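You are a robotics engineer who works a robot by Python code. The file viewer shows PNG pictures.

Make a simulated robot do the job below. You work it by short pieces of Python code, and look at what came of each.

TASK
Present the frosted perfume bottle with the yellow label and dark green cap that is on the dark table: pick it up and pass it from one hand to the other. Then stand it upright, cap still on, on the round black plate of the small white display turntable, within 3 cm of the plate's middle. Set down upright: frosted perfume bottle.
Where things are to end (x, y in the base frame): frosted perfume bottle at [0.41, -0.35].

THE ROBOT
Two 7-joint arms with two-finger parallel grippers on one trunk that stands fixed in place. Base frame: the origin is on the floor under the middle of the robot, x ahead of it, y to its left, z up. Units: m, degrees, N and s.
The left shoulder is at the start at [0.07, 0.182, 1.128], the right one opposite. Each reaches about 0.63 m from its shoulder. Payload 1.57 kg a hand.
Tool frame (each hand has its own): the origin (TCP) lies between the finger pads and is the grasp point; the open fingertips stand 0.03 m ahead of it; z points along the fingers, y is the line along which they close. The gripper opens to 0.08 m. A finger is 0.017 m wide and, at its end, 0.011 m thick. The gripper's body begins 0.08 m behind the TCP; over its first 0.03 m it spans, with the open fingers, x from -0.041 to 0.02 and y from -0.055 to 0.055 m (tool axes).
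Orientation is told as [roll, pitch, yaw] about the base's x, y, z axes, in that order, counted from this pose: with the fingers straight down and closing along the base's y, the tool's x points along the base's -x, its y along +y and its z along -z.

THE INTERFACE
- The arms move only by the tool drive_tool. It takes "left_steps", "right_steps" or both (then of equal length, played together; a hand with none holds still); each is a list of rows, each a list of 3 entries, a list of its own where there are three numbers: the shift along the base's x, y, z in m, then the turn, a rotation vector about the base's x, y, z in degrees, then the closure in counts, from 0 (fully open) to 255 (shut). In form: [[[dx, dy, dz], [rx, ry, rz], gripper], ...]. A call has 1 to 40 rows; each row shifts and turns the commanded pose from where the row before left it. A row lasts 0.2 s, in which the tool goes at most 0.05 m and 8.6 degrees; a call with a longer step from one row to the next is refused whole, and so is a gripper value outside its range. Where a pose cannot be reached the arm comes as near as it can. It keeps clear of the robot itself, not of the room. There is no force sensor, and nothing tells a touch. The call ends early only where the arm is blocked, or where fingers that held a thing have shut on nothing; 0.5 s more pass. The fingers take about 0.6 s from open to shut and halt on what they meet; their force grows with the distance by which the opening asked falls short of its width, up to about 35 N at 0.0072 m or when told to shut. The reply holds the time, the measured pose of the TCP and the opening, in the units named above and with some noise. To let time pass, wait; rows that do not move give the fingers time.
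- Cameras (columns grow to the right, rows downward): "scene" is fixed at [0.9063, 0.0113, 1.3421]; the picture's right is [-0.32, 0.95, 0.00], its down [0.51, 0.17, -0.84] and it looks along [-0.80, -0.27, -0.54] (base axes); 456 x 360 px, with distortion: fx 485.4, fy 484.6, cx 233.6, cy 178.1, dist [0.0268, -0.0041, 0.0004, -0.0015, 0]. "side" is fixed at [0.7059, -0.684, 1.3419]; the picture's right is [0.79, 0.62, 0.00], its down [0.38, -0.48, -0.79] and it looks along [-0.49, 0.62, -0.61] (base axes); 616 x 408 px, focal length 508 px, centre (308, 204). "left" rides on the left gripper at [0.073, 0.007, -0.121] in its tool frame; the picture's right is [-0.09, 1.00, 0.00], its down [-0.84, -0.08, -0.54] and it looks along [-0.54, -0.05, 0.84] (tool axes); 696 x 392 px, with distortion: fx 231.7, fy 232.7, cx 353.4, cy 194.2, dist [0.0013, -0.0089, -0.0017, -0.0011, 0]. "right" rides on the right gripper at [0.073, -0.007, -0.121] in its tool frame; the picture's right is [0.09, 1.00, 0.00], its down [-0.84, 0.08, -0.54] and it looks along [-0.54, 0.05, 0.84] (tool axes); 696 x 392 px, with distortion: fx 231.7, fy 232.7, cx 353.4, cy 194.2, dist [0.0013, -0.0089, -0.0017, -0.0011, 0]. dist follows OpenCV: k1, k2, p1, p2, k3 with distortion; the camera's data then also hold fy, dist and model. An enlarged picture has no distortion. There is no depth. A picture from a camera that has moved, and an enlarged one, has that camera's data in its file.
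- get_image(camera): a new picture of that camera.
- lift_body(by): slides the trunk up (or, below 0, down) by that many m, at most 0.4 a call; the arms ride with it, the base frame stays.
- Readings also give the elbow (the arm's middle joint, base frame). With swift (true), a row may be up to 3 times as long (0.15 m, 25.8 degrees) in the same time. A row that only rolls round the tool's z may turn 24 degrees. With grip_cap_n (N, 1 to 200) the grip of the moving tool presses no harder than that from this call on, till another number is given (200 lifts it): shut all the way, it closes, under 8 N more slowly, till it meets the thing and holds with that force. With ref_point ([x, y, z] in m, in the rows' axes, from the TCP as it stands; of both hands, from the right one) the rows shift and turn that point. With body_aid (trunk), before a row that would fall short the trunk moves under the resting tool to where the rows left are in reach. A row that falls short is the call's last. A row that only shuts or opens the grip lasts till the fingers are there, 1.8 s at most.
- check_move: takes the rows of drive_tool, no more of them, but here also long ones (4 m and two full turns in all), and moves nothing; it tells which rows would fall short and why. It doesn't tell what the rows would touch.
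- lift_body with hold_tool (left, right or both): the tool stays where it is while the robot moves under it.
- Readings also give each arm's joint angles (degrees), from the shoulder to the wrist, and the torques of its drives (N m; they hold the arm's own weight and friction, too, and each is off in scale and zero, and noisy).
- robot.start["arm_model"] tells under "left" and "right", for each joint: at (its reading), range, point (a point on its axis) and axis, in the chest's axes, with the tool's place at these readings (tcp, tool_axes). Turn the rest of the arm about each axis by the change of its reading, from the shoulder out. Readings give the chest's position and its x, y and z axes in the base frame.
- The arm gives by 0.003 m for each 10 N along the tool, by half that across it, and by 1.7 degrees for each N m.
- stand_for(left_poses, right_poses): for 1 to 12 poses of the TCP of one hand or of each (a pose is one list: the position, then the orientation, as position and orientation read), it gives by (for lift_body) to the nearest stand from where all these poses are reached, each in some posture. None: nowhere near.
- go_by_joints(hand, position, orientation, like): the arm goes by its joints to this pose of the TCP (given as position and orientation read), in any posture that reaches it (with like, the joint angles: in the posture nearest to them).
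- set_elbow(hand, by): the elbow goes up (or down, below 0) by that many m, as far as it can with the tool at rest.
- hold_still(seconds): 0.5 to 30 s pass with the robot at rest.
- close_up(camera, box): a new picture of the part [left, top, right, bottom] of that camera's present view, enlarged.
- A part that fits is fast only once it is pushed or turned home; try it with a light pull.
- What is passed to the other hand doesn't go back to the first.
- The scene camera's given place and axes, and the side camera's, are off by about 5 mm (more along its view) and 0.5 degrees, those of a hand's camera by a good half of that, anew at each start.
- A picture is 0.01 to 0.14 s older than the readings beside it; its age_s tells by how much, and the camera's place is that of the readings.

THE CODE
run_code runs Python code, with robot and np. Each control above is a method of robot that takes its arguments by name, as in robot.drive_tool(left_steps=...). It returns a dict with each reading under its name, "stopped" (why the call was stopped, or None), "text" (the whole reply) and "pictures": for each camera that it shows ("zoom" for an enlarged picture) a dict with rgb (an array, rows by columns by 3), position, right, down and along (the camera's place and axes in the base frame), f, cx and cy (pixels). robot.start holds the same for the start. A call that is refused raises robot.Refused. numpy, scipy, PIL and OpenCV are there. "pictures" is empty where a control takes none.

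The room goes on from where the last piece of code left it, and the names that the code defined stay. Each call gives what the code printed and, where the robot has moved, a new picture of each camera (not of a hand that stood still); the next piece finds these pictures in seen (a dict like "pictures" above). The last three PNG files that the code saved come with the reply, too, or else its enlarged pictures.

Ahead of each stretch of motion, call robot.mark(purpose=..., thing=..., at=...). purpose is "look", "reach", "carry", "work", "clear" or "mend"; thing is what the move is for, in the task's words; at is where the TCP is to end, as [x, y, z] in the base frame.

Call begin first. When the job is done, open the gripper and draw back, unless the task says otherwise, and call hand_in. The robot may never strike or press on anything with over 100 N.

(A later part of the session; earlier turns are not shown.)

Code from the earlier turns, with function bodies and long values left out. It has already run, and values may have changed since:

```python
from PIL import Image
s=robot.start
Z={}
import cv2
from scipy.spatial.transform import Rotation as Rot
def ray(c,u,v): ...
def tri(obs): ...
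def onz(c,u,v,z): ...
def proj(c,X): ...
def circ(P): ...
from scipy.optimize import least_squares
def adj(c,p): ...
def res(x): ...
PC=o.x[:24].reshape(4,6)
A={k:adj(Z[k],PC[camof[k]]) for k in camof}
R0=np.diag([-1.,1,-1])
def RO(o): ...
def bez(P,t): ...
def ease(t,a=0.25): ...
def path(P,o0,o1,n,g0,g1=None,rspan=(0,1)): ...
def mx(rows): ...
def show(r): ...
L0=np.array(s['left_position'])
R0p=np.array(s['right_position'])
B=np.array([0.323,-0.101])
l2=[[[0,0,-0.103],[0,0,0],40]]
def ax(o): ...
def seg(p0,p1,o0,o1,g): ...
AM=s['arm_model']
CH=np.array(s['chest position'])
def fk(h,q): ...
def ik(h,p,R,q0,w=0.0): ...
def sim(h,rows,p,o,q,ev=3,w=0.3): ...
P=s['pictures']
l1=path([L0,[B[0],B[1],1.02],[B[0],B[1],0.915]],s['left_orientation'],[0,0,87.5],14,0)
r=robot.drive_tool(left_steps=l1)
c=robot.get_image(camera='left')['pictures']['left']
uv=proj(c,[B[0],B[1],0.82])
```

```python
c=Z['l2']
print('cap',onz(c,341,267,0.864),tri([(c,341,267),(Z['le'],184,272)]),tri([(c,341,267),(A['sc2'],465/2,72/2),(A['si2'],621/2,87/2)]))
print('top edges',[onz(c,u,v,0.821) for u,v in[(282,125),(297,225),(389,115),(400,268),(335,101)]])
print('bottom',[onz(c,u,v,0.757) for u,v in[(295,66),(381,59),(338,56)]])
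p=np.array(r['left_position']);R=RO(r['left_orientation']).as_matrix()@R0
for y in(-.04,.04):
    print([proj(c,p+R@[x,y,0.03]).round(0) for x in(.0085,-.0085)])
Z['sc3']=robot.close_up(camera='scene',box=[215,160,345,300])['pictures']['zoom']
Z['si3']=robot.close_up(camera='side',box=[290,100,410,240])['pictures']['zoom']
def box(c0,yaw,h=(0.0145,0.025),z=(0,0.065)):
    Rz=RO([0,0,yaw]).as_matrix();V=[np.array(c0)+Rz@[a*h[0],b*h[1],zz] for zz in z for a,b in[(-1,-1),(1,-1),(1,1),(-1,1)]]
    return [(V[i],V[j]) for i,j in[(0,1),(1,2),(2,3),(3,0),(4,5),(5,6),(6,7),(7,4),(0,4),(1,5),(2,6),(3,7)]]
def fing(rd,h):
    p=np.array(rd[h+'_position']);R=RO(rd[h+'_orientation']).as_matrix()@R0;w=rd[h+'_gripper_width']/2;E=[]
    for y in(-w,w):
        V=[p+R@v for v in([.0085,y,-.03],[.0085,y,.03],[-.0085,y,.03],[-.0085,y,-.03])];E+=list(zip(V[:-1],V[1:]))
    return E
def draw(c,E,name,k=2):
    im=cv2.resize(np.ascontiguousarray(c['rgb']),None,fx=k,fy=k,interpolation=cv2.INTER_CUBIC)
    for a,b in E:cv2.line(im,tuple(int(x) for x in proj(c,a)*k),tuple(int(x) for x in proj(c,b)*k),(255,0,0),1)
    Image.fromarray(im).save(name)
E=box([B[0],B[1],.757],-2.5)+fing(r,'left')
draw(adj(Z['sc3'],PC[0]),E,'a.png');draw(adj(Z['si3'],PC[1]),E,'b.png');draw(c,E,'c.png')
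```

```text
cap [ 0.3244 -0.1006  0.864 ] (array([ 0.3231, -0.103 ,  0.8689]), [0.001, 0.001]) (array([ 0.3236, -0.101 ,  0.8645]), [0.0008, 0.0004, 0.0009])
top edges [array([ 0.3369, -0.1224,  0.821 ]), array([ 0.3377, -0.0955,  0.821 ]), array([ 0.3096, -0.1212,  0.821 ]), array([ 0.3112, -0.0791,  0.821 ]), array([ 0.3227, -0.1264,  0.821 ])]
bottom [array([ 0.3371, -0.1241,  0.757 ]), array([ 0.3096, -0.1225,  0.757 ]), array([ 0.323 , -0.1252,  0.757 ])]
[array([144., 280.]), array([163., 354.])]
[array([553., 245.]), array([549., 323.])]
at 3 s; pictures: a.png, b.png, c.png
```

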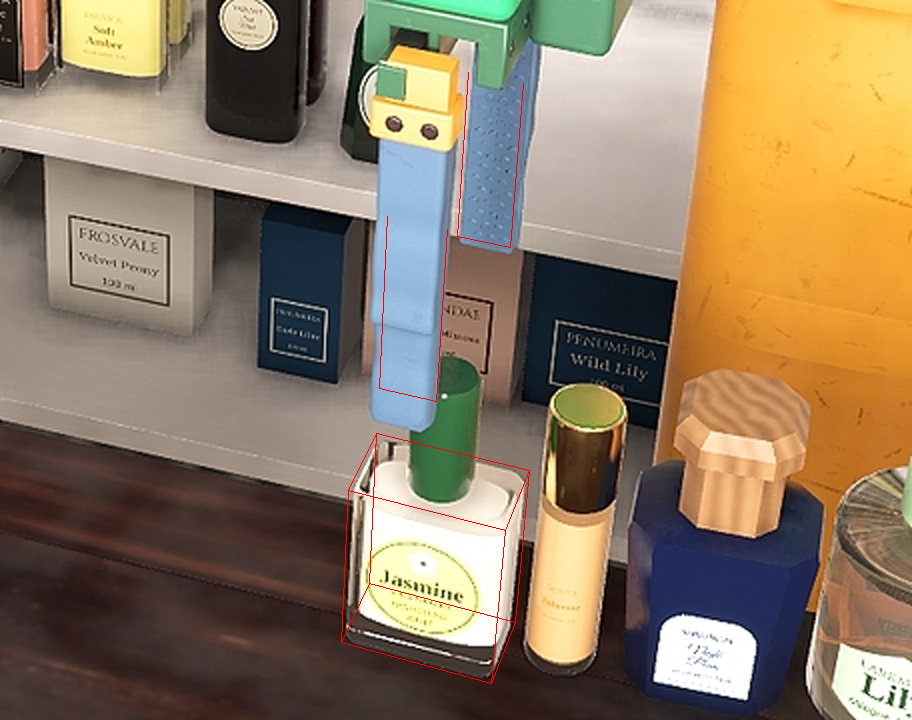

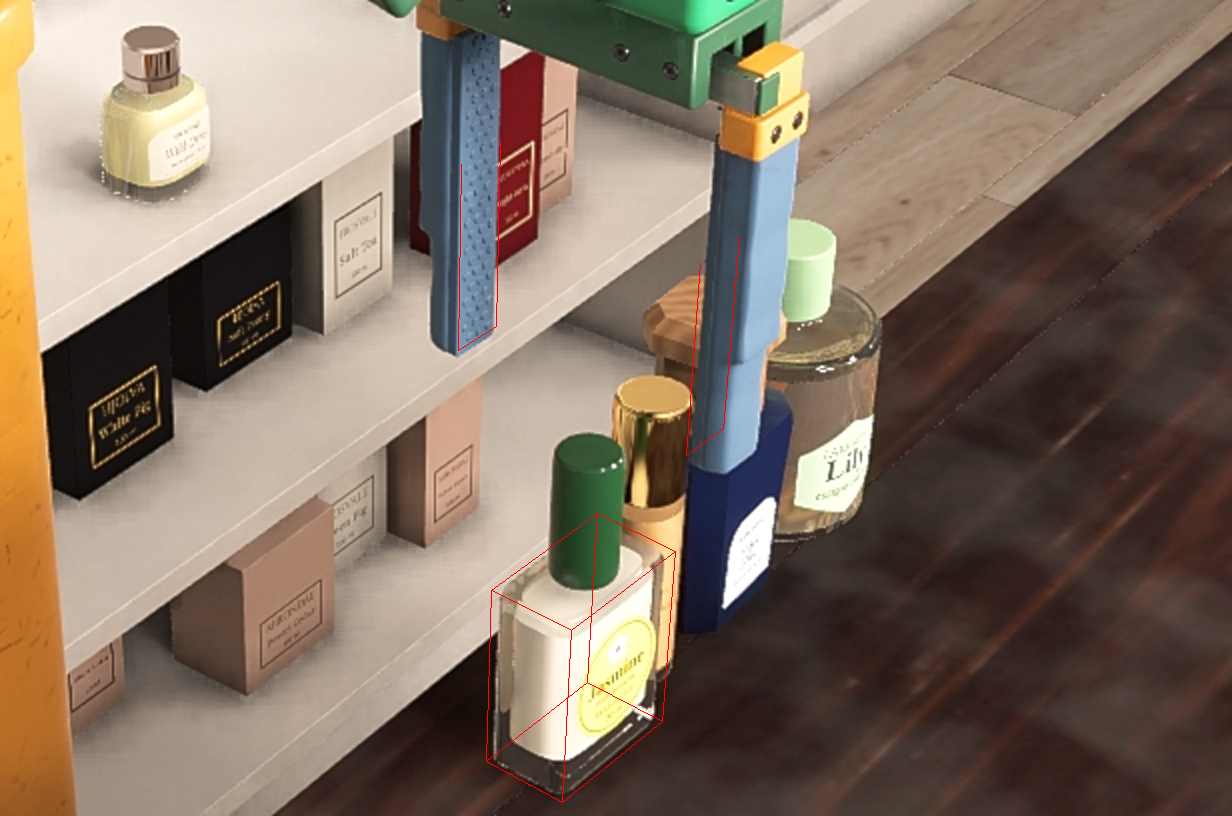

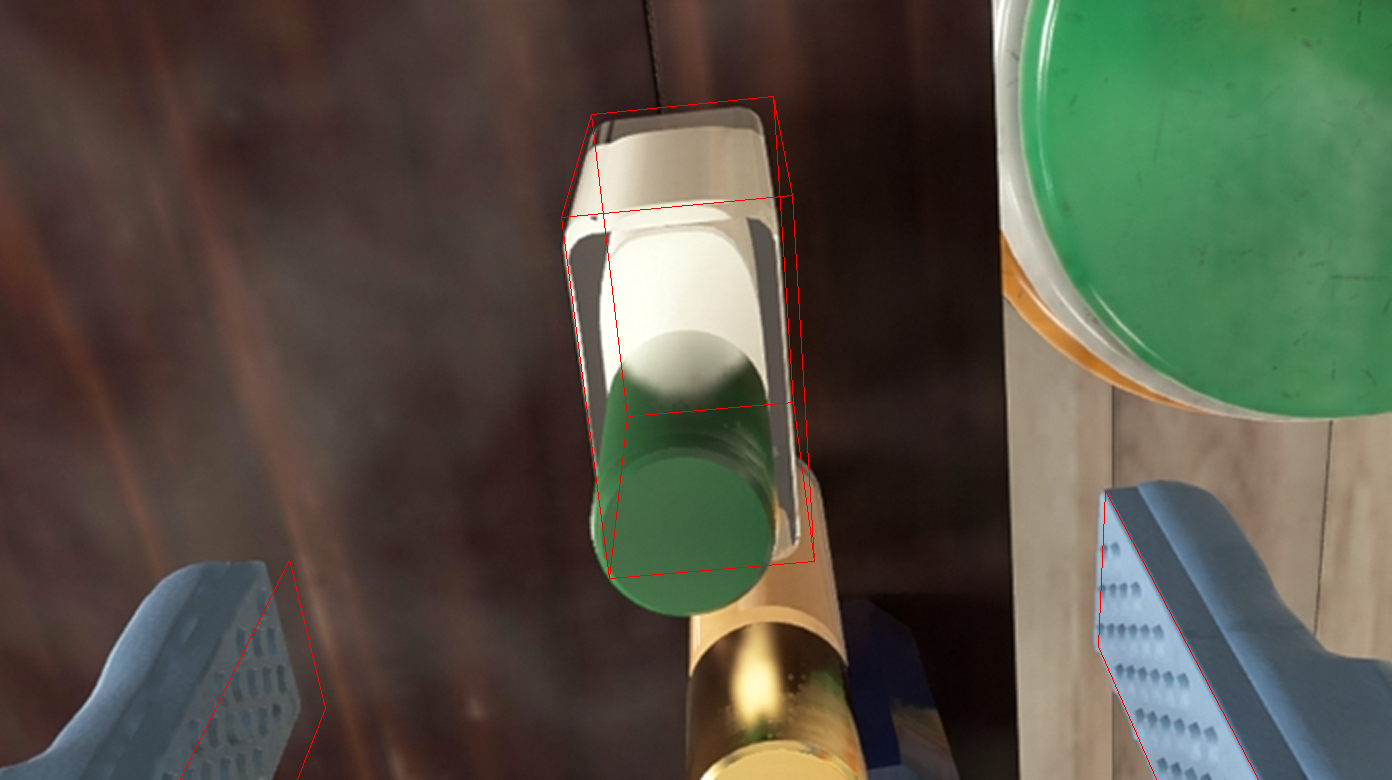

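```python
p=np.array(r['left_position']);G=np.array([0.3230,-0.101,0.812])
rows=path([p,G],r['left_orientation'],[0,0,87.6],7,0,70)
rows+=[[[0,0,0],[0,0,0],255]]
r=robot.drive_tool(left_steps=rows,grip_cap_n=25);show(r)
rG=r
Z['sc4']=robot.close_up(camera='scene',box=[235,210,325,300])['pictures']['zoom']
Z['si4']=robot.close_up(camera='side',box=[300,155,390,245])['pictures']['zoom']
Z['l4']=robot.close_up(camera='left',box=[250,130,460,310])['pictures']['zoom']
```

```text
stopped None
time_s 7.1
left_position [0.324, -0.1011, 0.8123]
left_orientation [0.0, -0.2, 87.5]
left_gripper_width 0.0263
left_joint angles [82.5, -22.1, -113.8, 56.1, -84.2, 68.7, -13.8]
left_joint torques [5.28, -1.58, 2.36, -0.35, 0.13, -0.14, -0.01]
left_elbow [0.258, 0.0829, 1.0956]
right_position [0.2231, -0.2429, 1.0715]
right_orientation [0.1, 0.1, 0.1]
right_gripper_width 0.0798
right_joint angles [13.4, 121.6, 19.7, 128.7, -44.7, 94.0, -137.8]
right_joint torques [2.07, 1.96, 2.74, -1.87, -0.04, 0.07, -0.02]
right_elbow [0.0585, -0.3626, 1.2515]
left joints allow a turn about the tool's z of [150.0, -180.0]
trunk travel left (down, up) [-0.766, 0.174]
chest position [0.0017, -0.0029, 1.1282]
chest axes [[1.0, 0.0001, -0.0018], [-0.0001, 1.0, 0.0017], [0.0018, -0.0017, 1.0]]
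at 7 s; pictures: scene, left, side, 046_zoom.png, 047_zoom.png, 048_zoom.png
```

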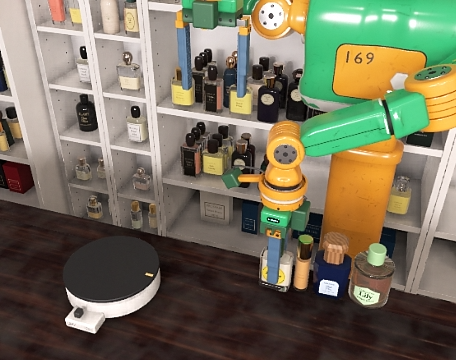

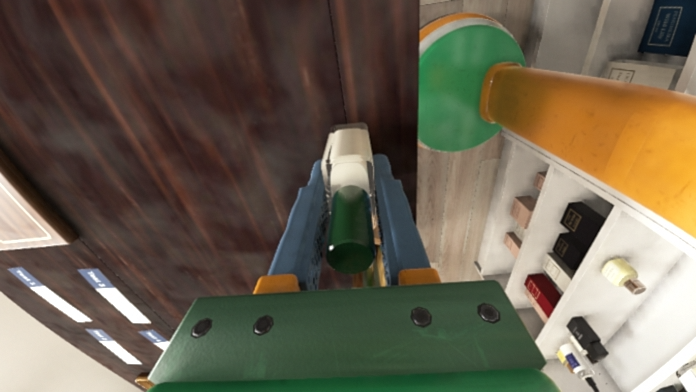

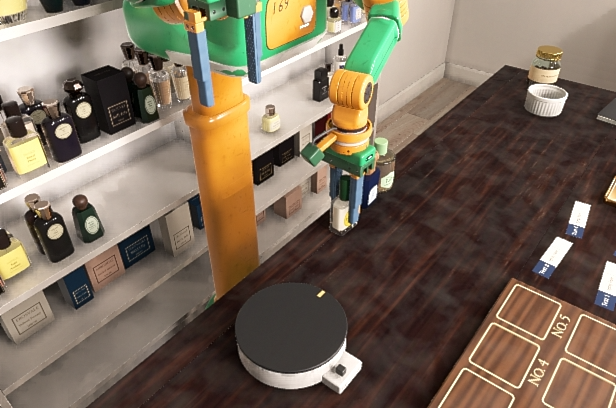

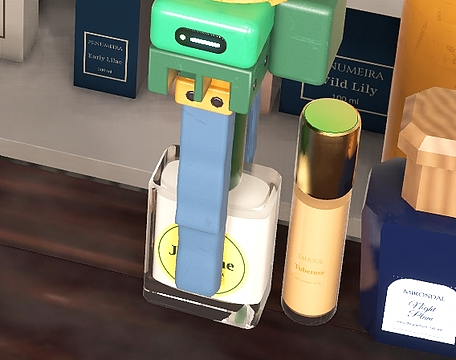

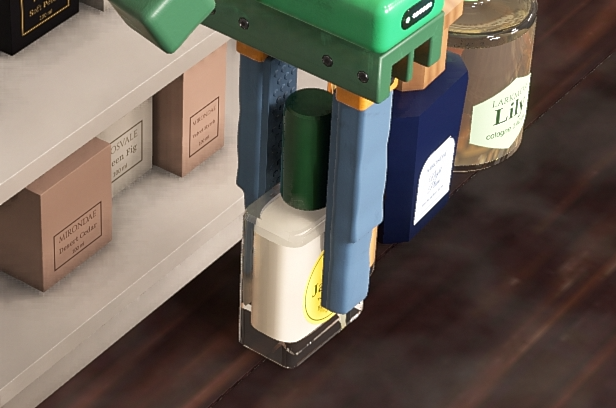

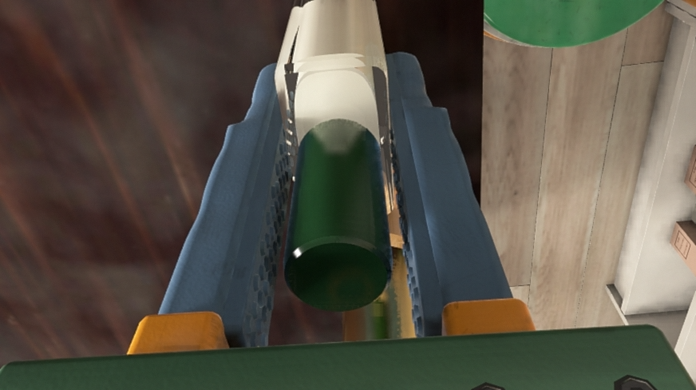

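```python
p=np.array(r['left_position']);HL=np.array([0.36,-0.09,0.955]);phi=58;th=73
oL=[0,0,90+phi]
lrows=path([p,[p[0],p[1]-0.002,0.90],[p[0]+0.003,p[1],0.95],HL],r['left_orientation'],oL,18,255,rspan=(0.4,1))
print(mx(lrows))
lret=path([HL,HL+[0,0,0.13],[0.35,-0.07,1.09],[0.32,0.08,1.08]],oL,oL,12,60)
t1=robot.check_move(left_steps=lrows+lret)['text'];print(t1)
H=HL-[0,0,0.021];oR=[0,th,phi-180];a=ax(oR);pre=H-0.085*a
r1=path([r['right_position'],[0.31,-0.26,0.98],pre],r['right_orientation'],oR,22,0)
T=np.array([0.41,-0.35,0.834]);oT=[0,th,-180]
r2=seg(pre,H,oR,oR,0)+path([H,[0.41,-0.35,0.94],T+[0,0,0.02]],oR,oT,14,255)+seg(T+[0,0,0.02],T,oT,oT,255)+seg(T,T-0.09*ax(oT)+[0,0,0.03],oT,oT,0)
t2=robot.check_move(right_steps=r1+r2)['text'];print(mx(r1),t2)
if 'every row' in t1 and 'every row' in t2:
    robot.mark(purpose='carry',thing='frosted perfume bottle',at=HL.tolist())
    r=robot.drive_tool(left_steps=lrows);show(r)
    Z['sc5']=robot.close_up(camera='scene',box=[240,140,340,240])['pictures']['zoom']
    Z['si5']=robot.close_up(camera='side',box=[320,85,420,185])['pictures']['zoom']
    Z['l5']=robot.close_up(camera='left',box=[250,130,460,310])['pictures']['zoom']
```

```text
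(np.float64(0.0162), np.float64(7.47))
every row is in reach
(np.float64(0.0129), np.float64(8.13)) every row is in reach
stopped None
time_s 11.7
left_position [0.358, -0.0887, 0.9561]
left_orientation [0.2, 0.2, 148.0]
left_gripper_width 0.0263
left_joint angles [104.7, -16.9, -101.7, 55.8, -69.4, 84.6, 38.4]
left_joint torques [6.25, 0.75, 2.71, -1.23, 0.09, -0.01, -0.04]
left_elbow [0.2699, 0.0963, 1.1762]
right_position [0.223, -0.2431, 1.0715]
right_orientation [0.1, 0.1, 0.0]
right_gripper_width 0.0798
right_joint angles [13.6, 121.6, 19.7, 128.8, -44.6, 94.1, -137.7]
right_joint torques [1.66, 2.42, 3.01, -1.99, 0.02, 0.01, 0.0]
right_elbow [0.0585, -0.3626, 1.2515]
left joints allow a turn about the tool's z of [210.0, -140.0]
trunk travel left (down, up) [-0.766, 0.174]
chest position [0.0021, -0.0032, 1.1282]
chest axes [[1.0, 0.0, -0.0021], [0.0, 1.0, 0.0019], [0.0021, -0.0019, 1.0]]
at 12 s; pictures: scene, left, side, 053_zoom.png, 054_zoom.png, 055_zoom.png
```

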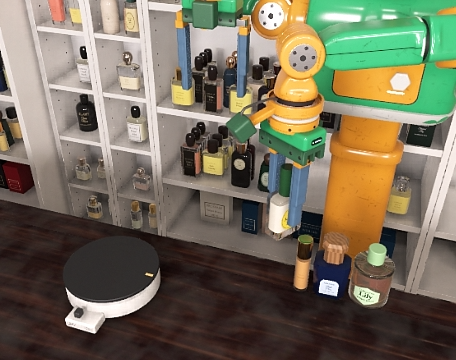

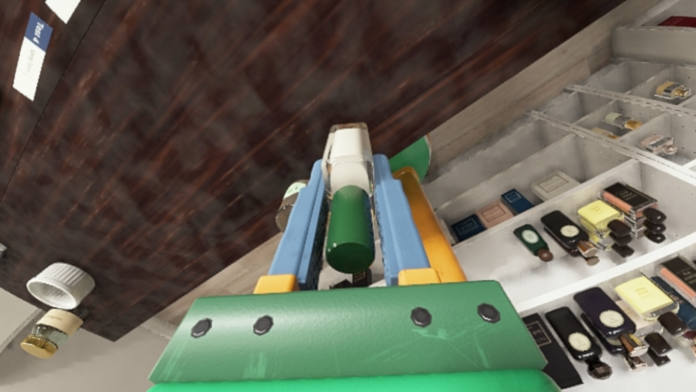

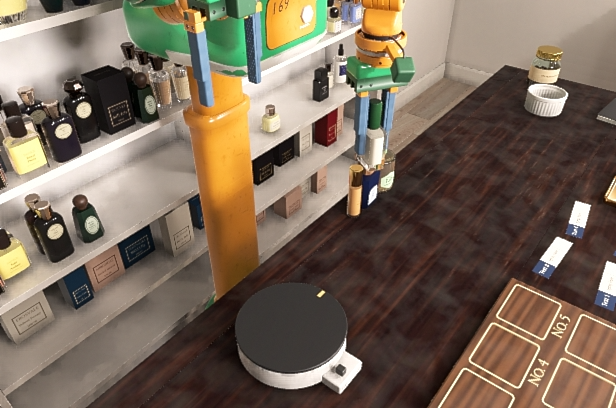

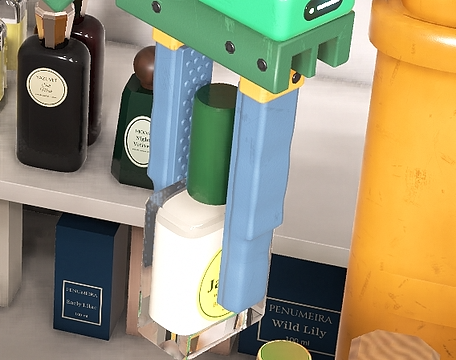

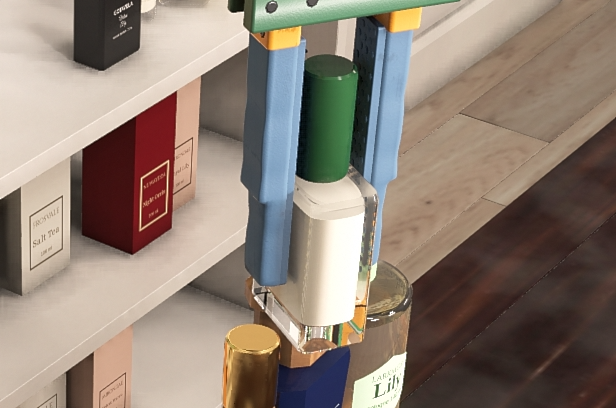

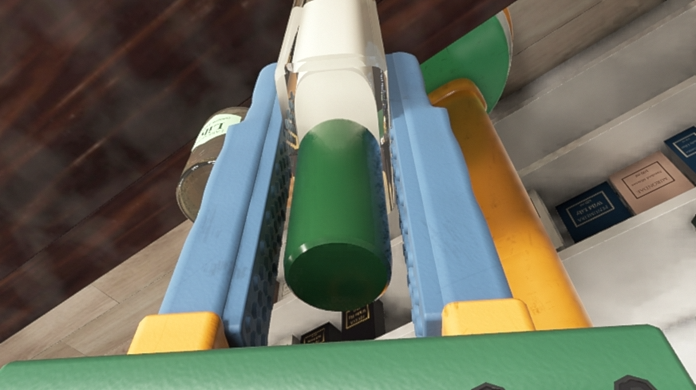

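```python
from scipy.spatial import cKDTree
def grid(x,y,z,d=0.006):
    return np.stack(np.meshgrid(*[np.linspace(a,b,max(2,int((b-a)/d)+1)) for a,b in(x,y,z)]),-1).reshape(-1,3)
def cloud(w):
    cam=grid((-.023,.023),(-.023,.023),(-.028,0))@np.array([[0,1,0],[-.84,0,-.54],[-.54,0,.84]])+[.073,0,-.121]
    return np.vstack([grid((-.01,.01),(w/2,w/2+.015),(-.08,.03)),grid((-.01,.01),(-w/2-.015,-w/2),(-.08,.03)),grid((-.041,.02),(-max(.042,w/2+.015),max(.042,w/2+.015)),(-.11,-.08)),grid((-.042,.042),(-.042,.042),(-.24,-.11),.012),cam])
def place(C,p,o): return C@(RO(o).as_matrix()@R0).T+p
def clear(rows,p,o,w,other):
    t=cKDTree(other);p=np.array(p,float);R=RO(o);out=[]
    for q in rows:
        p=p+q[0];R=Rot.from_rotvec(q[1],degrees=True)*R
        out.append(round(float(t.query(place(cloud(w),p,R.as_euler('xyz',degrees=True)))[0].min()),3))
    return out
pL=np.array(r['left_position']);LC=place(cloud(.027),pL,r['left_orientation'])
H=pL-[0,0,0.021];pre=H-0.085*a
r1=path([r['right_position'],[0.29,-0.26,0.98],pre],r['right_orientation'],oR,22,0)
print(mx(r1),clear(r1+path([pre,H],oR,oR,5,0),r['right_position'],r['right_orientation'],.08,LC))
r2=seg(pre,H,oR,oR,0)+path([H,[0.41,-0.35,0.94],T+[0,0,0.02]],oR,oT,14,255)+seg(T+[0,0,0.02],T,oT,oT,255)+seg(T,T-0.09*ax(oT)+[0,0,0.03],oT,oT,0)
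t2=robot.check_move(right_steps=r1+r2)['text'];print(t2)
if 'every row' in t2 and min(clear(r1,r['right_position'],r['right_orientation'],.08,LC))>0.02:
    robot.mark(purpose='reach',thing='frosted perfume bottle',at=H.tolist())
    r=robot.drive_tool(right_steps=r1);show(r)
    Z['sc6']=robot.close_up(camera='scene',box=[190,130,340,250])['pictures']['zoom']
    Z['si6']=robot.close_up(camera='side',box=[270,75,420,185])['pictures']['zoom']
    Z['r6']=robot.close_up(camera='right',box=[250,60,460,200])['pictures']['zoom']
```

```text
(np.float64(0.0118), np.float64(8.12)) [0.093, 0.094, 0.094, 0.096, 0.095, 0.09, 0.086, 0.081, 0.075, 0.07, 0.067, 0.064, 0.061, 0.059, 0.056, 0.052, 0.047, 0.044, 0.041, 0.039, 0.037, 0.037, 0.033, 0.03, 0.03, 0.03, 0.03]
every row is in reach
stopped None
time_s 16.5
left_position [0.3581, -0.0889, 0.9559]
left_orientation [0.2, 0.2, 148.0]
left_gripper_width 0.0263
left_joint angles [104.7, -16.9, -101.7, 55.8, -69.4, 84.5, 38.4]
left_joint torques [6.7, 1.31, 2.57, -1.01, 0.01, -0.07, -0.03]
left_elbow [0.2699, 0.0963, 1.1762]
right_position [0.3153, -0.1577, 0.9573]
right_orientation [0.1, 73.0, -121.7]
right_gripper_width 0.0798
right_joint angles [26.4, 100.6, -67.7, 127.9, 21.3, 28.0, -141.5]
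right_joint torques [1.48, 2.98, 4.18, 0.72, 0.23, 0.52, 0.01]
right_elbow [0.068, -0.4017, 1.1508]
right joints allow a turn about the tool's z of [360.0, -40.0]
trunk travel left (down, up) [-0.766, 0.174]
chest position [0.0029, -0.0034, 1.1281]
chest axes [[1.0, 0.0, -0.0023], [0.0, 1.0, 0.0022], [0.0023, -0.0022, 1.0]]
at 16 s; pictures: scene, right, side, 059_zoom.png, 060_zoom.png, 061_zoom.png
```

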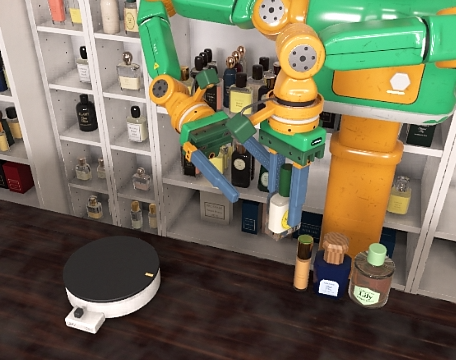

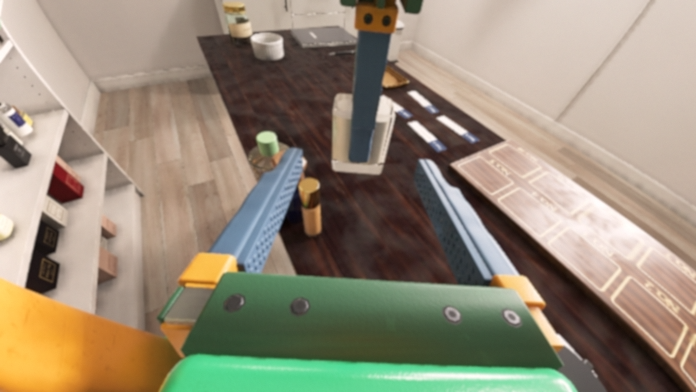

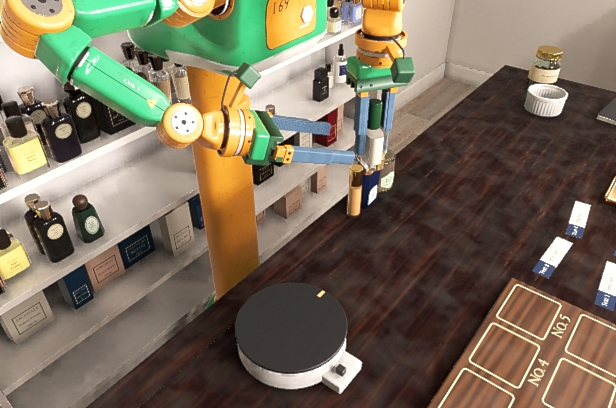

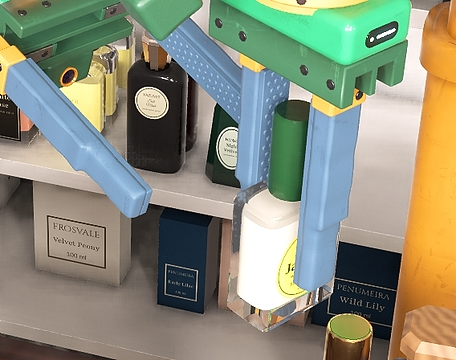

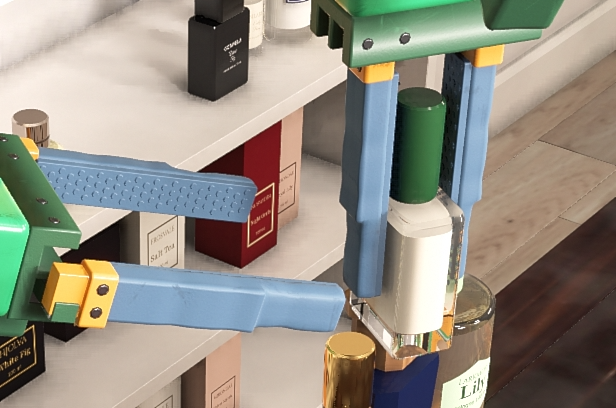

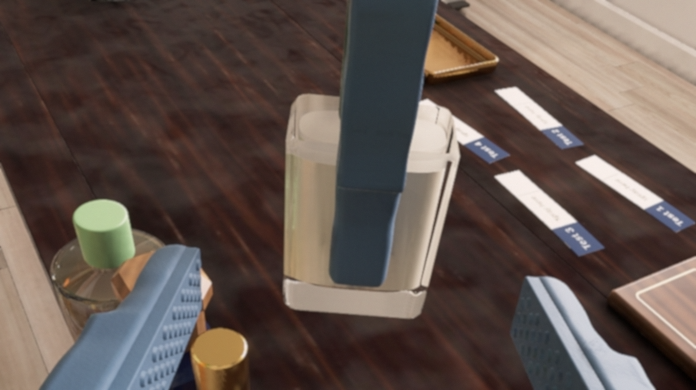

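```python
pL=np.array(r['left_position'])
E=box(pL-[0,0,0.0553],58,h=(0.0137,0.0245))+fing(r,'left')+fing(r,'right')
draw(adj(Z['sc6'],PC[0]),E,'a.png');draw(adj(Z['si6'],PC[1]),E,'b.png');draw(Z['r6'],E,'c.png')
c=Z['r6'];pR=np.array(r['right_position']);RR=RO(r['right_orientation']).as_matrix()@R0
def onplane(c,u,v,p0,n):
    p,d=ray(c,u,v);return p+d*((p0-p)@n)/(d@n)
for uv in[(200,248),(201,305),(526,277),(511,333)]:
    print('tip',(RR.T@(onplane(c,*uv,pR+0.03*RR[:,2],RR[:,2])-pR)).round(4))
n=np.array([np.cos(np.radians(58)),np.sin(np.radians(58)),0])
for uv in[(286,145),(460,155),(284,300),(423,308),(352,314)]:
    X=onplane(c,*uv,pL-0.010*n,n);print('bottle',(RR.T@(X-pR)).round(4),X.round(4))
print('left tcp in right frame',(RR.T@(pL-pR)).round(4))
```

```text
tip [ 0.0092 -0.0362  0.03  ]
tip [-0.0066 -0.0364  0.03  ]
tip [0.0088 0.0461 0.03  ]
tip [-0.0075  0.0461  0.03  ]
bottle [ 0.0269 -0.0183  0.0661] [ 0.3372 -0.0876  0.9637]
bottle [0.0288 0.0307 0.0653] [ 0.3788 -0.1136  0.9658]
bottle [-0.0304 -0.0178  0.0836] [ 0.3376 -0.0879  0.9038]
bottle [-0.0287  0.0312  0.0829] [ 0.3792 -0.1139  0.9056]
bottle [-0.0343  0.0066  0.0847] [ 0.3583 -0.1008  0.8997]
left tcp in right frame [0.0224 0.0001 0.0779]
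at 16 s; pictures: a.png, b.png, c.png
```

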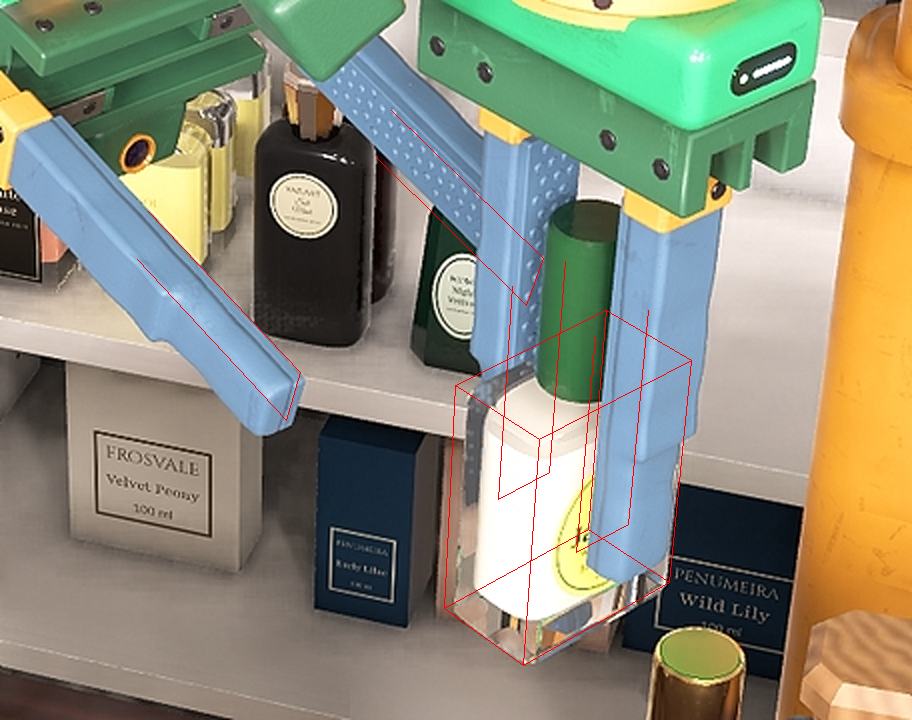

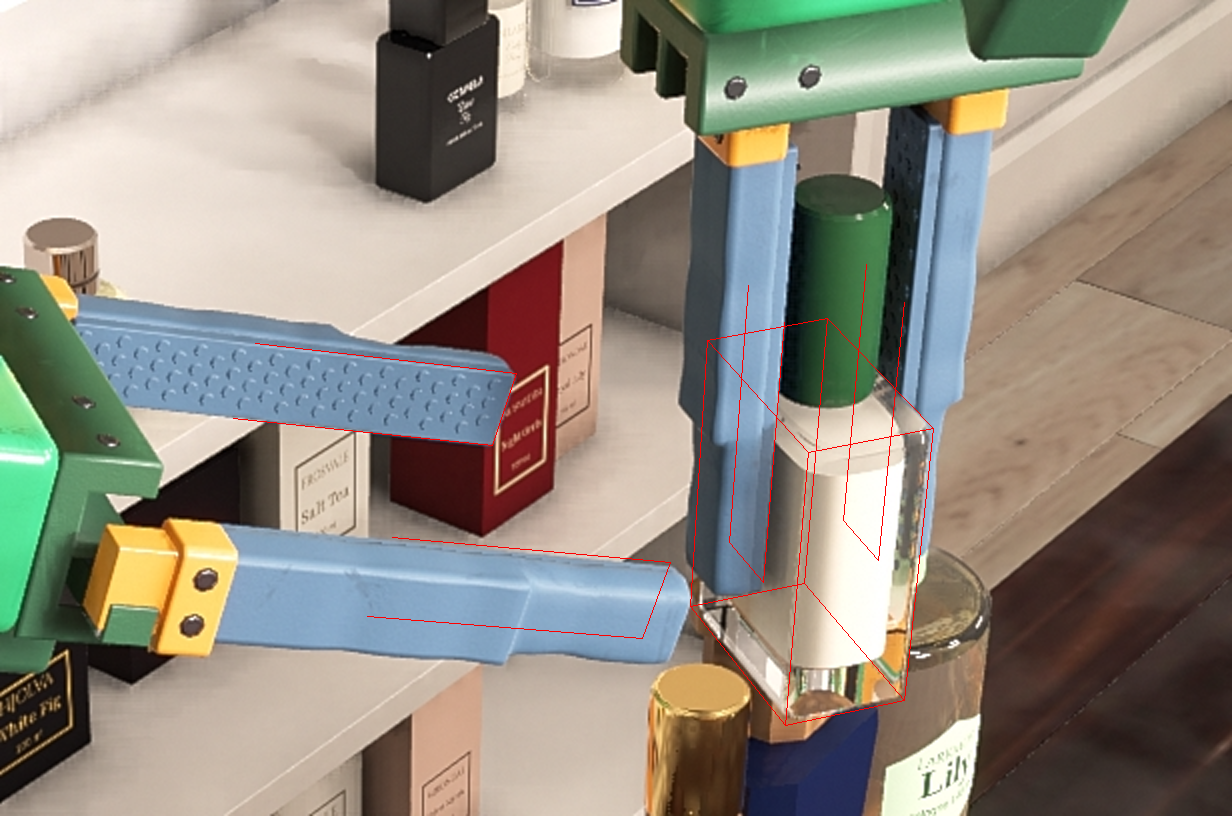

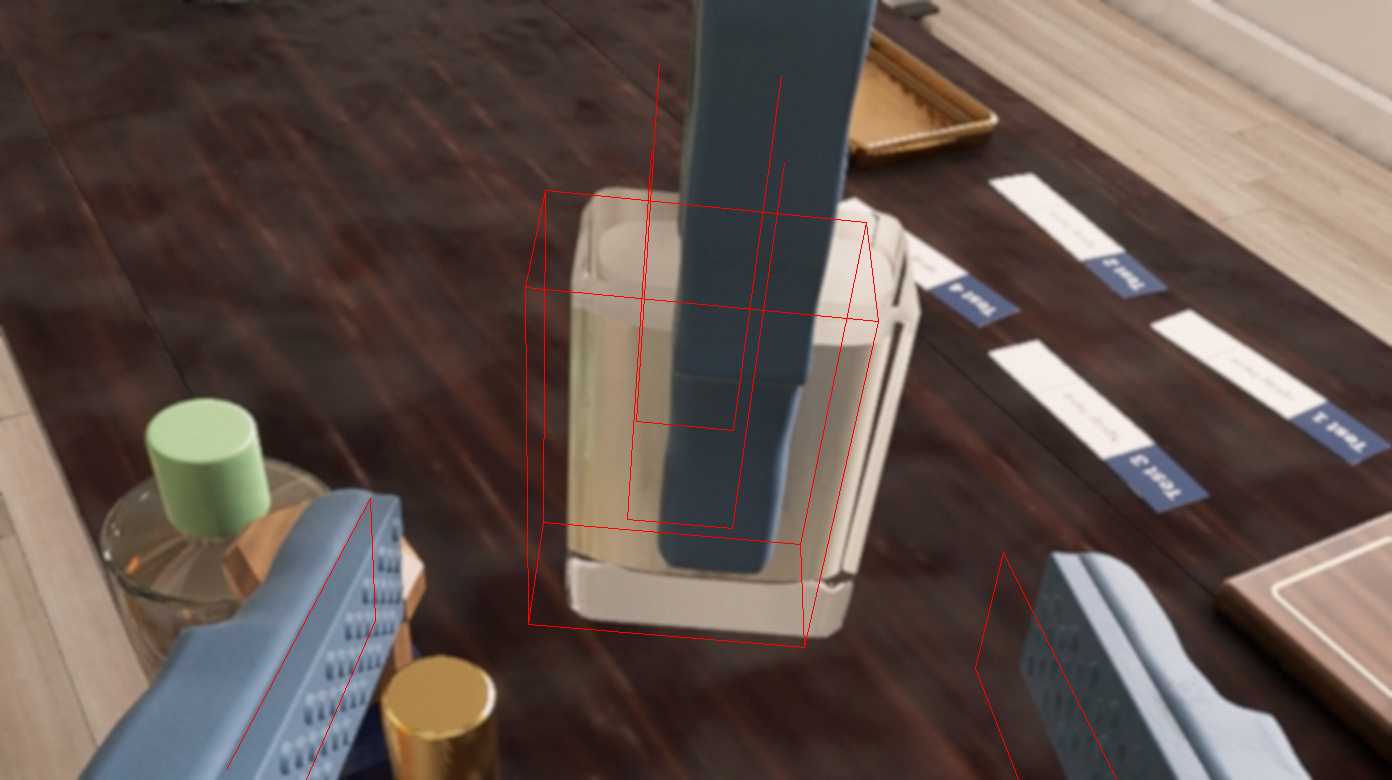

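```python
H=pL-[0,0,0.020]+0.0007*RR[:,1]
rows=path([pR,H],r['right_orientation'],oR,7,0,20)+[[[0,0,0],[0,0,0],255]]
r=robot.drive_tool(right_steps=rows,grip_cap_n=25);show(r);rH=r
Z['sc7']=robot.close_up(camera='scene',box=[220,145,330,250])['pictures']['zoom']
Z['si7']=robot.close_up(camera='side',box=[300,85,420,185])['pictures']['zoom']
Z['r7']=robot.close_up(camera='right',box=[240,120,480,270])['pictures']['zoom']
```

```text
stopped None
time_s 19.9
left_position [0.358, -0.089, 0.9563]
left_orientation [0.3, 0.1, 148.0]
left_gripper_width 0.0263
left_joint angles [104.7, -17.1, -101.7, 55.6, -69.3, 84.7, 38.4]
left_joint torques [6.24, 1.6, 2.17, -1.22, -0.2, 0.09, -0.06]
left_elbow [0.2699, 0.0963, 1.1762]
right_position [0.3583, -0.0877, 0.9374]
right_orientation [-1.1, 72.9, -123.2]
right_gripper_width 0.0483
right_joint angles [38.0, 77.3, -71.8, 125.3, -7.2, 6.9, -113.5]
right_joint torques [2.8, 1.84, 5.04, 1.35, 0.26, 0.33, 0.01]
right_elbow [0.1173, -0.3916, 1.0771]
right joints allow a turn about the tool's z of [360.0, -120.0]
trunk travel left (down, up) [-0.766, 0.174]
chest position [0.0032, -0.0031, 1.1281]
chest axes [[1.0, 0.0, -0.0026], [0.0, 1.0, 0.0019], [0.0026, -0.0019, 1.0]]
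at 20 s; pictures: scene, right, side, 064_zoom.png, 065_zoom.png, 066_zoom.png
```

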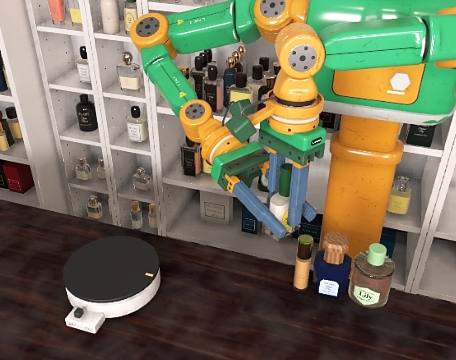

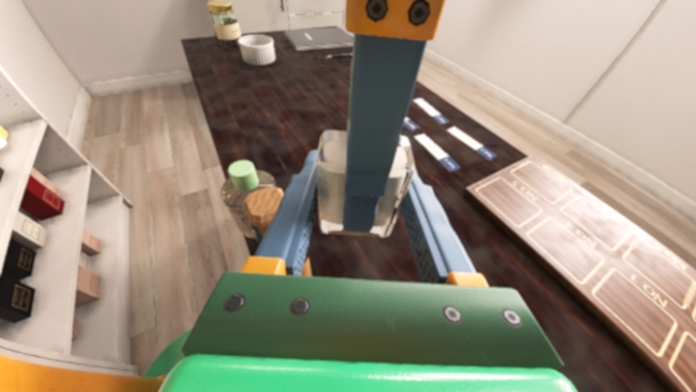

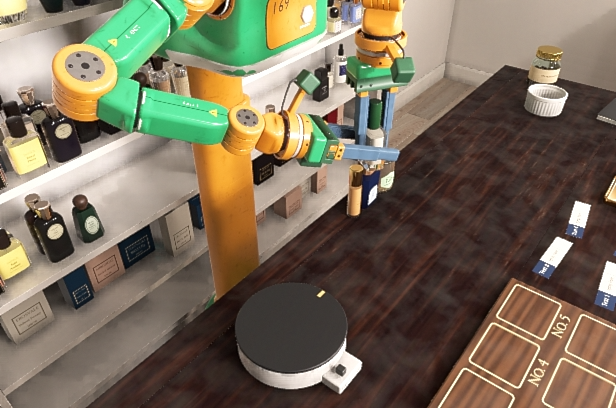

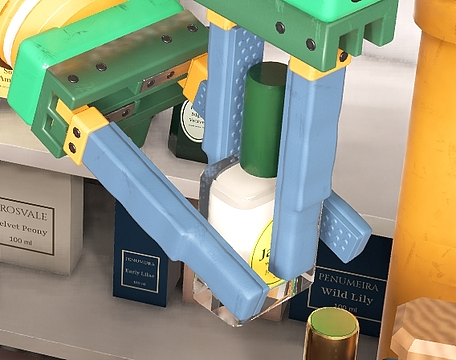

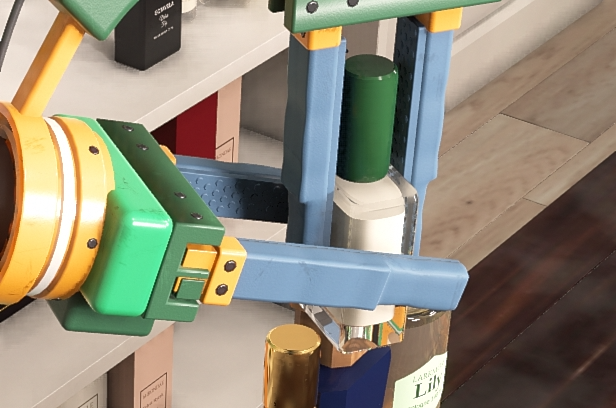

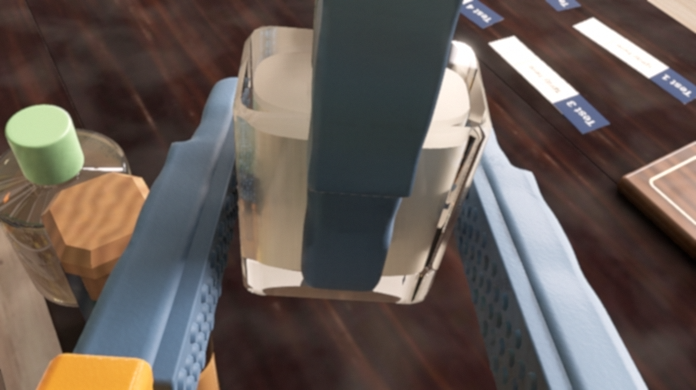

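```python
pL=np.array(r['left_position']);RC=place(cloud(.049),r['right_position'],r['right_orientation'])
end=np.array([0.335,0.02,1.075])
rows=[[[0,0,0],[0,0,0],50]]+path([pL,pL+[0,0,0.09],pL+[0,0,0.125],pL+[-0.004,0.015,0.122],end],oL,oL,12,50,0)
print(mx(rows),clear(rows,pL,oL,.072,RC))
print(clear(rows,pL,oL,.064,grid((-.0095,.0095),(-.0095,.0095),(0.01,.052),.003)+pL))
t=robot.check_move(left_steps=rows)['text'];print(t)
if 'every row' in t and min(clear(rows,pL,oL,.072,RC))>0.008:
    robot.mark(purpose='clear',thing='frosted perfume bottle',at=end.tolist())
    r=robot.drive_tool(left_steps=rows);show(r)
    Z['sc8']=robot.close_up(camera='scene',box=[220,145,330,250])['pictures']['zoom']
    Z['si8']=robot.close_up(camera='side',box=[300,85,420,185])['pictures']['zoom']
    Z['r8']=robot.close_up(camera='right',box=[160,40,560,265])['pictures']['zoom']
```

```text
(np.float64(0.0263), np.float64(0.0)) [0.014, 0.014, 0.014, 0.019, 0.026, 0.028, 0.032, 0.039, 0.051, 0.068, 0.09, 0.102, 0.104]
[0.019, 0.019, 0.019, 0.019, 0.018, 0.02, 0.028, 0.033, 0.038, 0.042, 0.054, 0.067, 0.072]
every row is in reach
stopped None
time_s 23.5
left_position [0.3349, 0.02, 1.0725]
left_orientation [-0.1, 0.2, 147.9]
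left_gripper_width 0.0801
left_joint angles [120.9, 11.9, -90.3, 83.2, -60.6, 99.1, 41.5]
left_joint torques [5.55, 0.36, 2.5, -1.55, 0.03, 0.03, -0.03]
left_elbow [0.2576, 0.2035, 1.2421]
right_position [0.3582, -0.0873, 0.9369]
right_orientation [-1.5, 72.9, -123.4]
right_gripper_width 0.0483
right_joint angles [37.6, 77.2, -71.4, 125.2, -7.0, 7.1, -113.7]
right_joint torques [3.54, 1.39, 4.97, 2.24, 0.12, 0.31, -0.01]
right_elbow [0.1173, -0.3916, 1.0771]
left joints allow a turn about the tool's z of [210.0, -160.0]
trunk travel left (down, up) [-0.766, 0.174]
chest position [0.0021, -0.0015, 1.1284]
chest axes [[1.0, 0.0, -0.0025], [0.0, 1.0, 0.0013], [0.0025, -0.0013, 1.0]]
at 24 s; pictures: scene, left, side, 070_zoom.png, 071_zoom.png, 072_zoom.png
```

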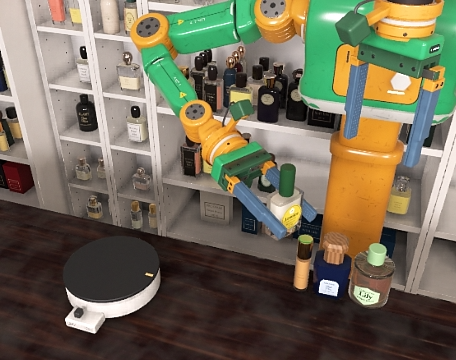

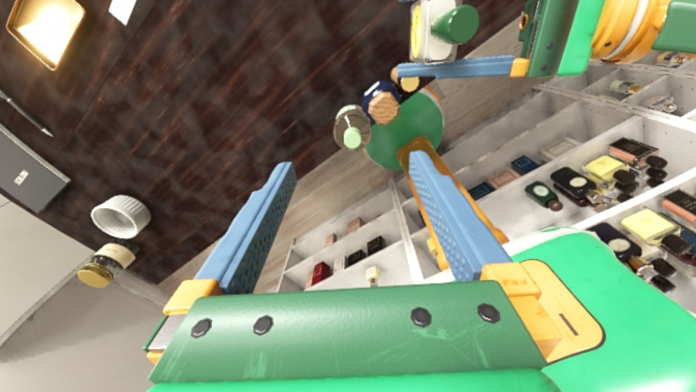

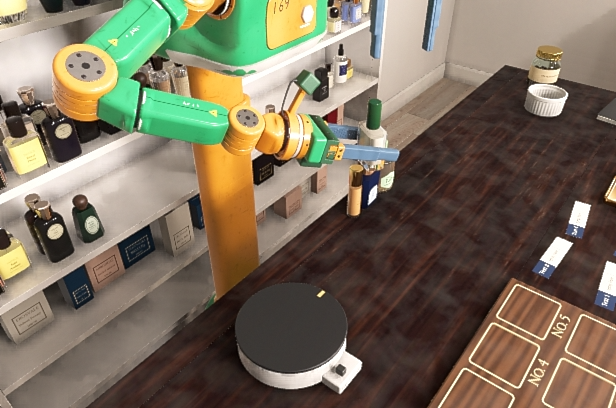

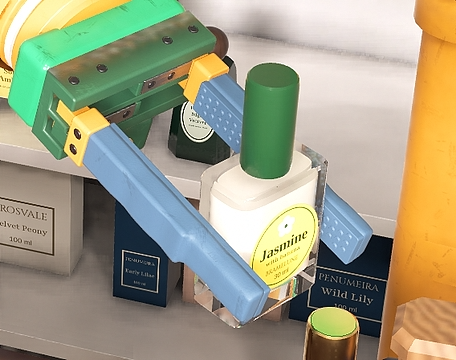

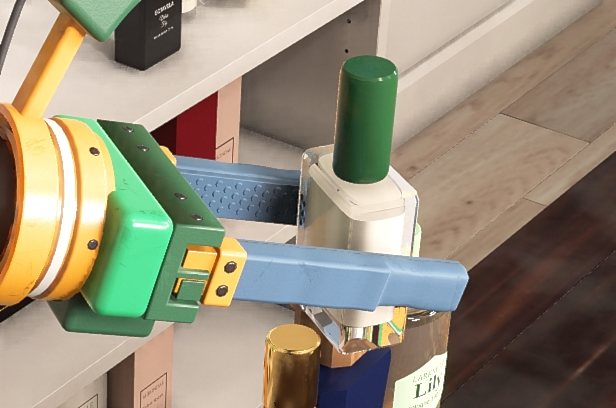

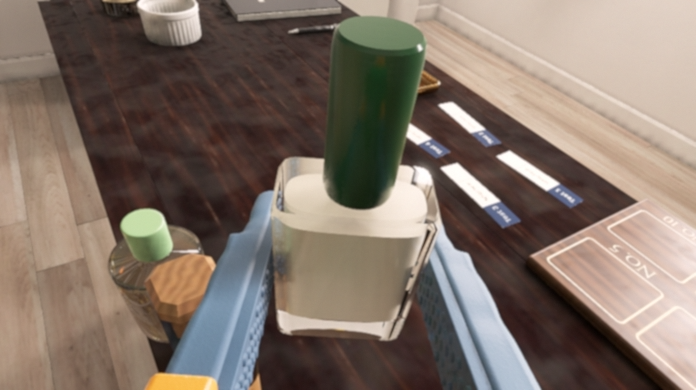

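```python
pR=np.array(r['right_position']);T=np.array([0.4105,-0.3495,0.8365]);oT=[0,73,-180]
rows=path([pR,[0.385,-0.22,0.945],[0.4105,-0.3495,0.92],T+[0,0,0.014]],r['right_orientation'],oT,16,255,rspan=(0,0.92))
rest=path([T+[0,0,0.014],T],oT,oT,3,255)+path([T,T+[-0.07,0,0.02],T+[-0.09,0,0.09]],oT,oT,8,0)
t=robot.check_move(right_steps=rows+rest)['text'];print(mx(rows),t)
if 'every row' in t:
    robot.mark(purpose='carry',thing='frosted perfume bottle',at=T.tolist())
    r=robot.drive_tool(right_steps=rows);show(r)
    Z['sc9']=robot.close_up(camera='scene',box=[55,195,175,315])['pictures']['zoom']
    Z['si9']=robot.close_up(camera='side',box=[220,235,370,365])['pictures']['zoom']
    Z['r9']=robot.close_up(camera='right',box=[160,40,560,265])['pictures']['zoom']
```

```text
(np.float64(0.0321), np.float64(5.26)) every row is in reach
stopped None
time_s 28.4
left_position [0.3349, 0.02, 1.0724]
left_orientation [-0.2, 0.1, 147.9]
left_gripper_width 0.0801
left_joint angles [122.2, 11.9, -92.1, 83.0, -59.2, 98.0, 40.7]
left_joint torques [5.78, 0.98, 2.6, -1.27, 0.01, -0.06, -0.01]
left_elbow [0.2582, 0.2059, 1.2466]
right_position [0.4102, -0.3492, 0.8519]
right_orientation [0.8, 73.0, -179.1]
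right_gripper_width 0.0483
right_joint angles [-28.7, 46.0, 7.0, 100.2, -36.1, -2.5, -97.9]
right_joint torques [2.29, 3.01, 4.93, 2.5, -0.1, 0.15, 0.0]
right_elbow [0.0163, -0.3434, 0.9848]
right joints allow a turn about the tool's z of [360.0, -130.0]
trunk travel left (down, up) [-0.766, 0.174]
chest position [0.0017, -0.002, 1.128]
chest axes [[1.0, 0.0, -0.0021], [0.0, 1.0, 0.0018], [0.0021, -0.0018, 1.0]]
at 28 s; pictures: scene, right, side, 076_zoom.png, 077_zoom.png, 078_zoom.png
```

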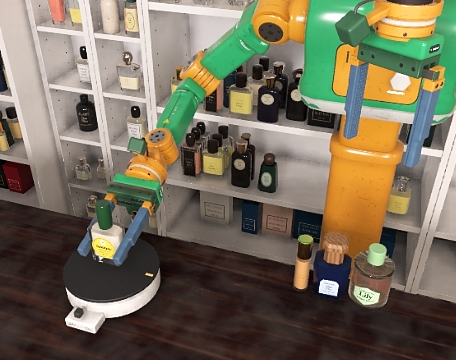

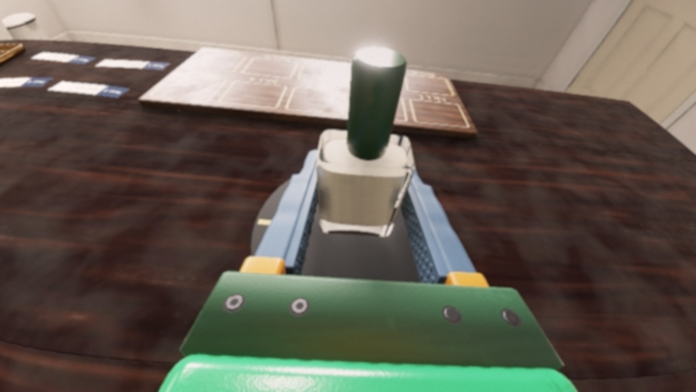

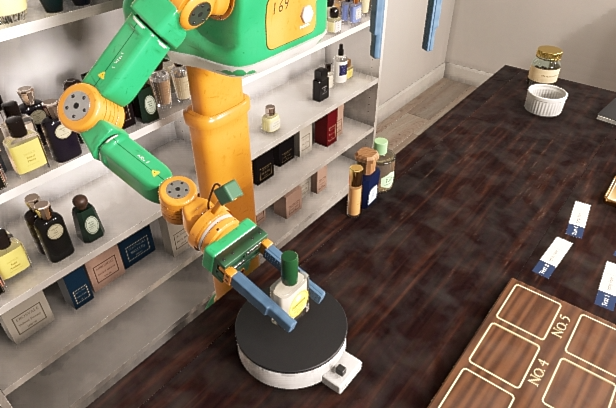

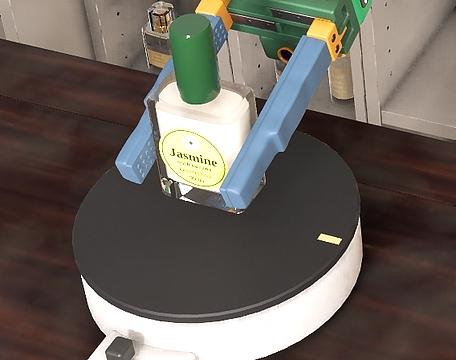

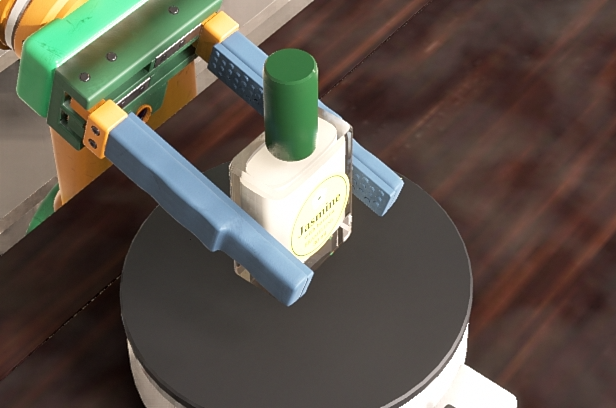

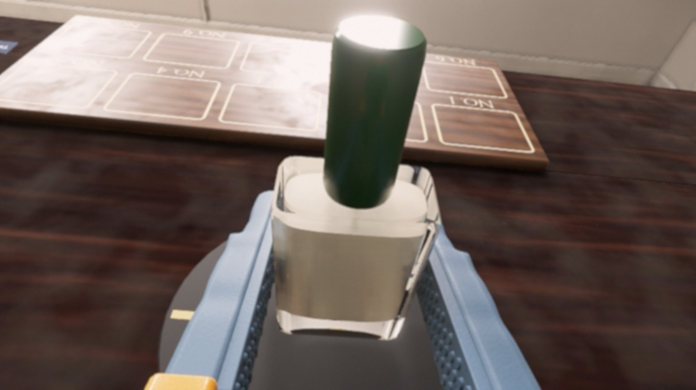

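```python
a9=adj(Z['sc9'],PC[0]);b9=adj(Z['si9'],PC[1])
cap=tri([(a9,190,27),(b9,290,65)]);mk=tri([(a9,330,239),(A['sit'],374,74.5)]);fl=tri([(a9,191,142),(b9,320,200)])
print('cap',cap,'flower',fl,'mark',mk)
print('start cap',tri([(A['sc2'],465/2,72/2),(A['si2'],621/2,87/2)]),'flower',tri([(A['sc2'],416/2,448/2),(A['si2'],678/2,482/2)]))
print('turntable foot',tri([(A['sct'],84,314),(A['sit'],432,388)]))
pR=np.array(r['right_position'])
E=box(pR-[0,0,0.0364],0,h=(0.0137,0.0245))+fing(r,'right')
th_=np.linspace(0,2*np.pi,41);C=[np.array([0.4105+.0745*np.cos(t),-0.3495+.0745*np.sin(t),0.80]) for t in th_];E+=list(zip(C[:-1],C[1:]))
draw(a9,E,'a.png');draw(b9,E,'b.png')
c=dict(Z['r9']);c['position']=c['position']-0.005*(RO(r['right_orientation']).as_matrix()@R0)[:,1]
print('mark w hand',tri([(c,182,315),(a9,330,239),(A['sit'],374,74.5)]))
```

```text
cap (array([ 0.411 , -0.348 ,  0.9225]), [0.0, 0.0]) flower (array([ 0.4252, -0.3494,  0.8592]), [0.001, 0.001]) mark (array([ 0.4116, -0.2834,  0.8011]), [0.0001, 0.0001])
start cap (array([ 0.3225, -0.1008,  0.8637]), [0.0002, 0.0002]) flower (array([ 0.3366, -0.1015,  0.7996]), [0.0002, 0.0002])
turntable foot (array([ 0.5107, -0.374 ,  0.7618]), [0.0006, 0.0006])
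mark w hand (array([ 0.4113, -0.2826,  0.801 ]), [0.0014, 0.0009, 0.0007])
at 28 s; pictures: a.png, b.png
```

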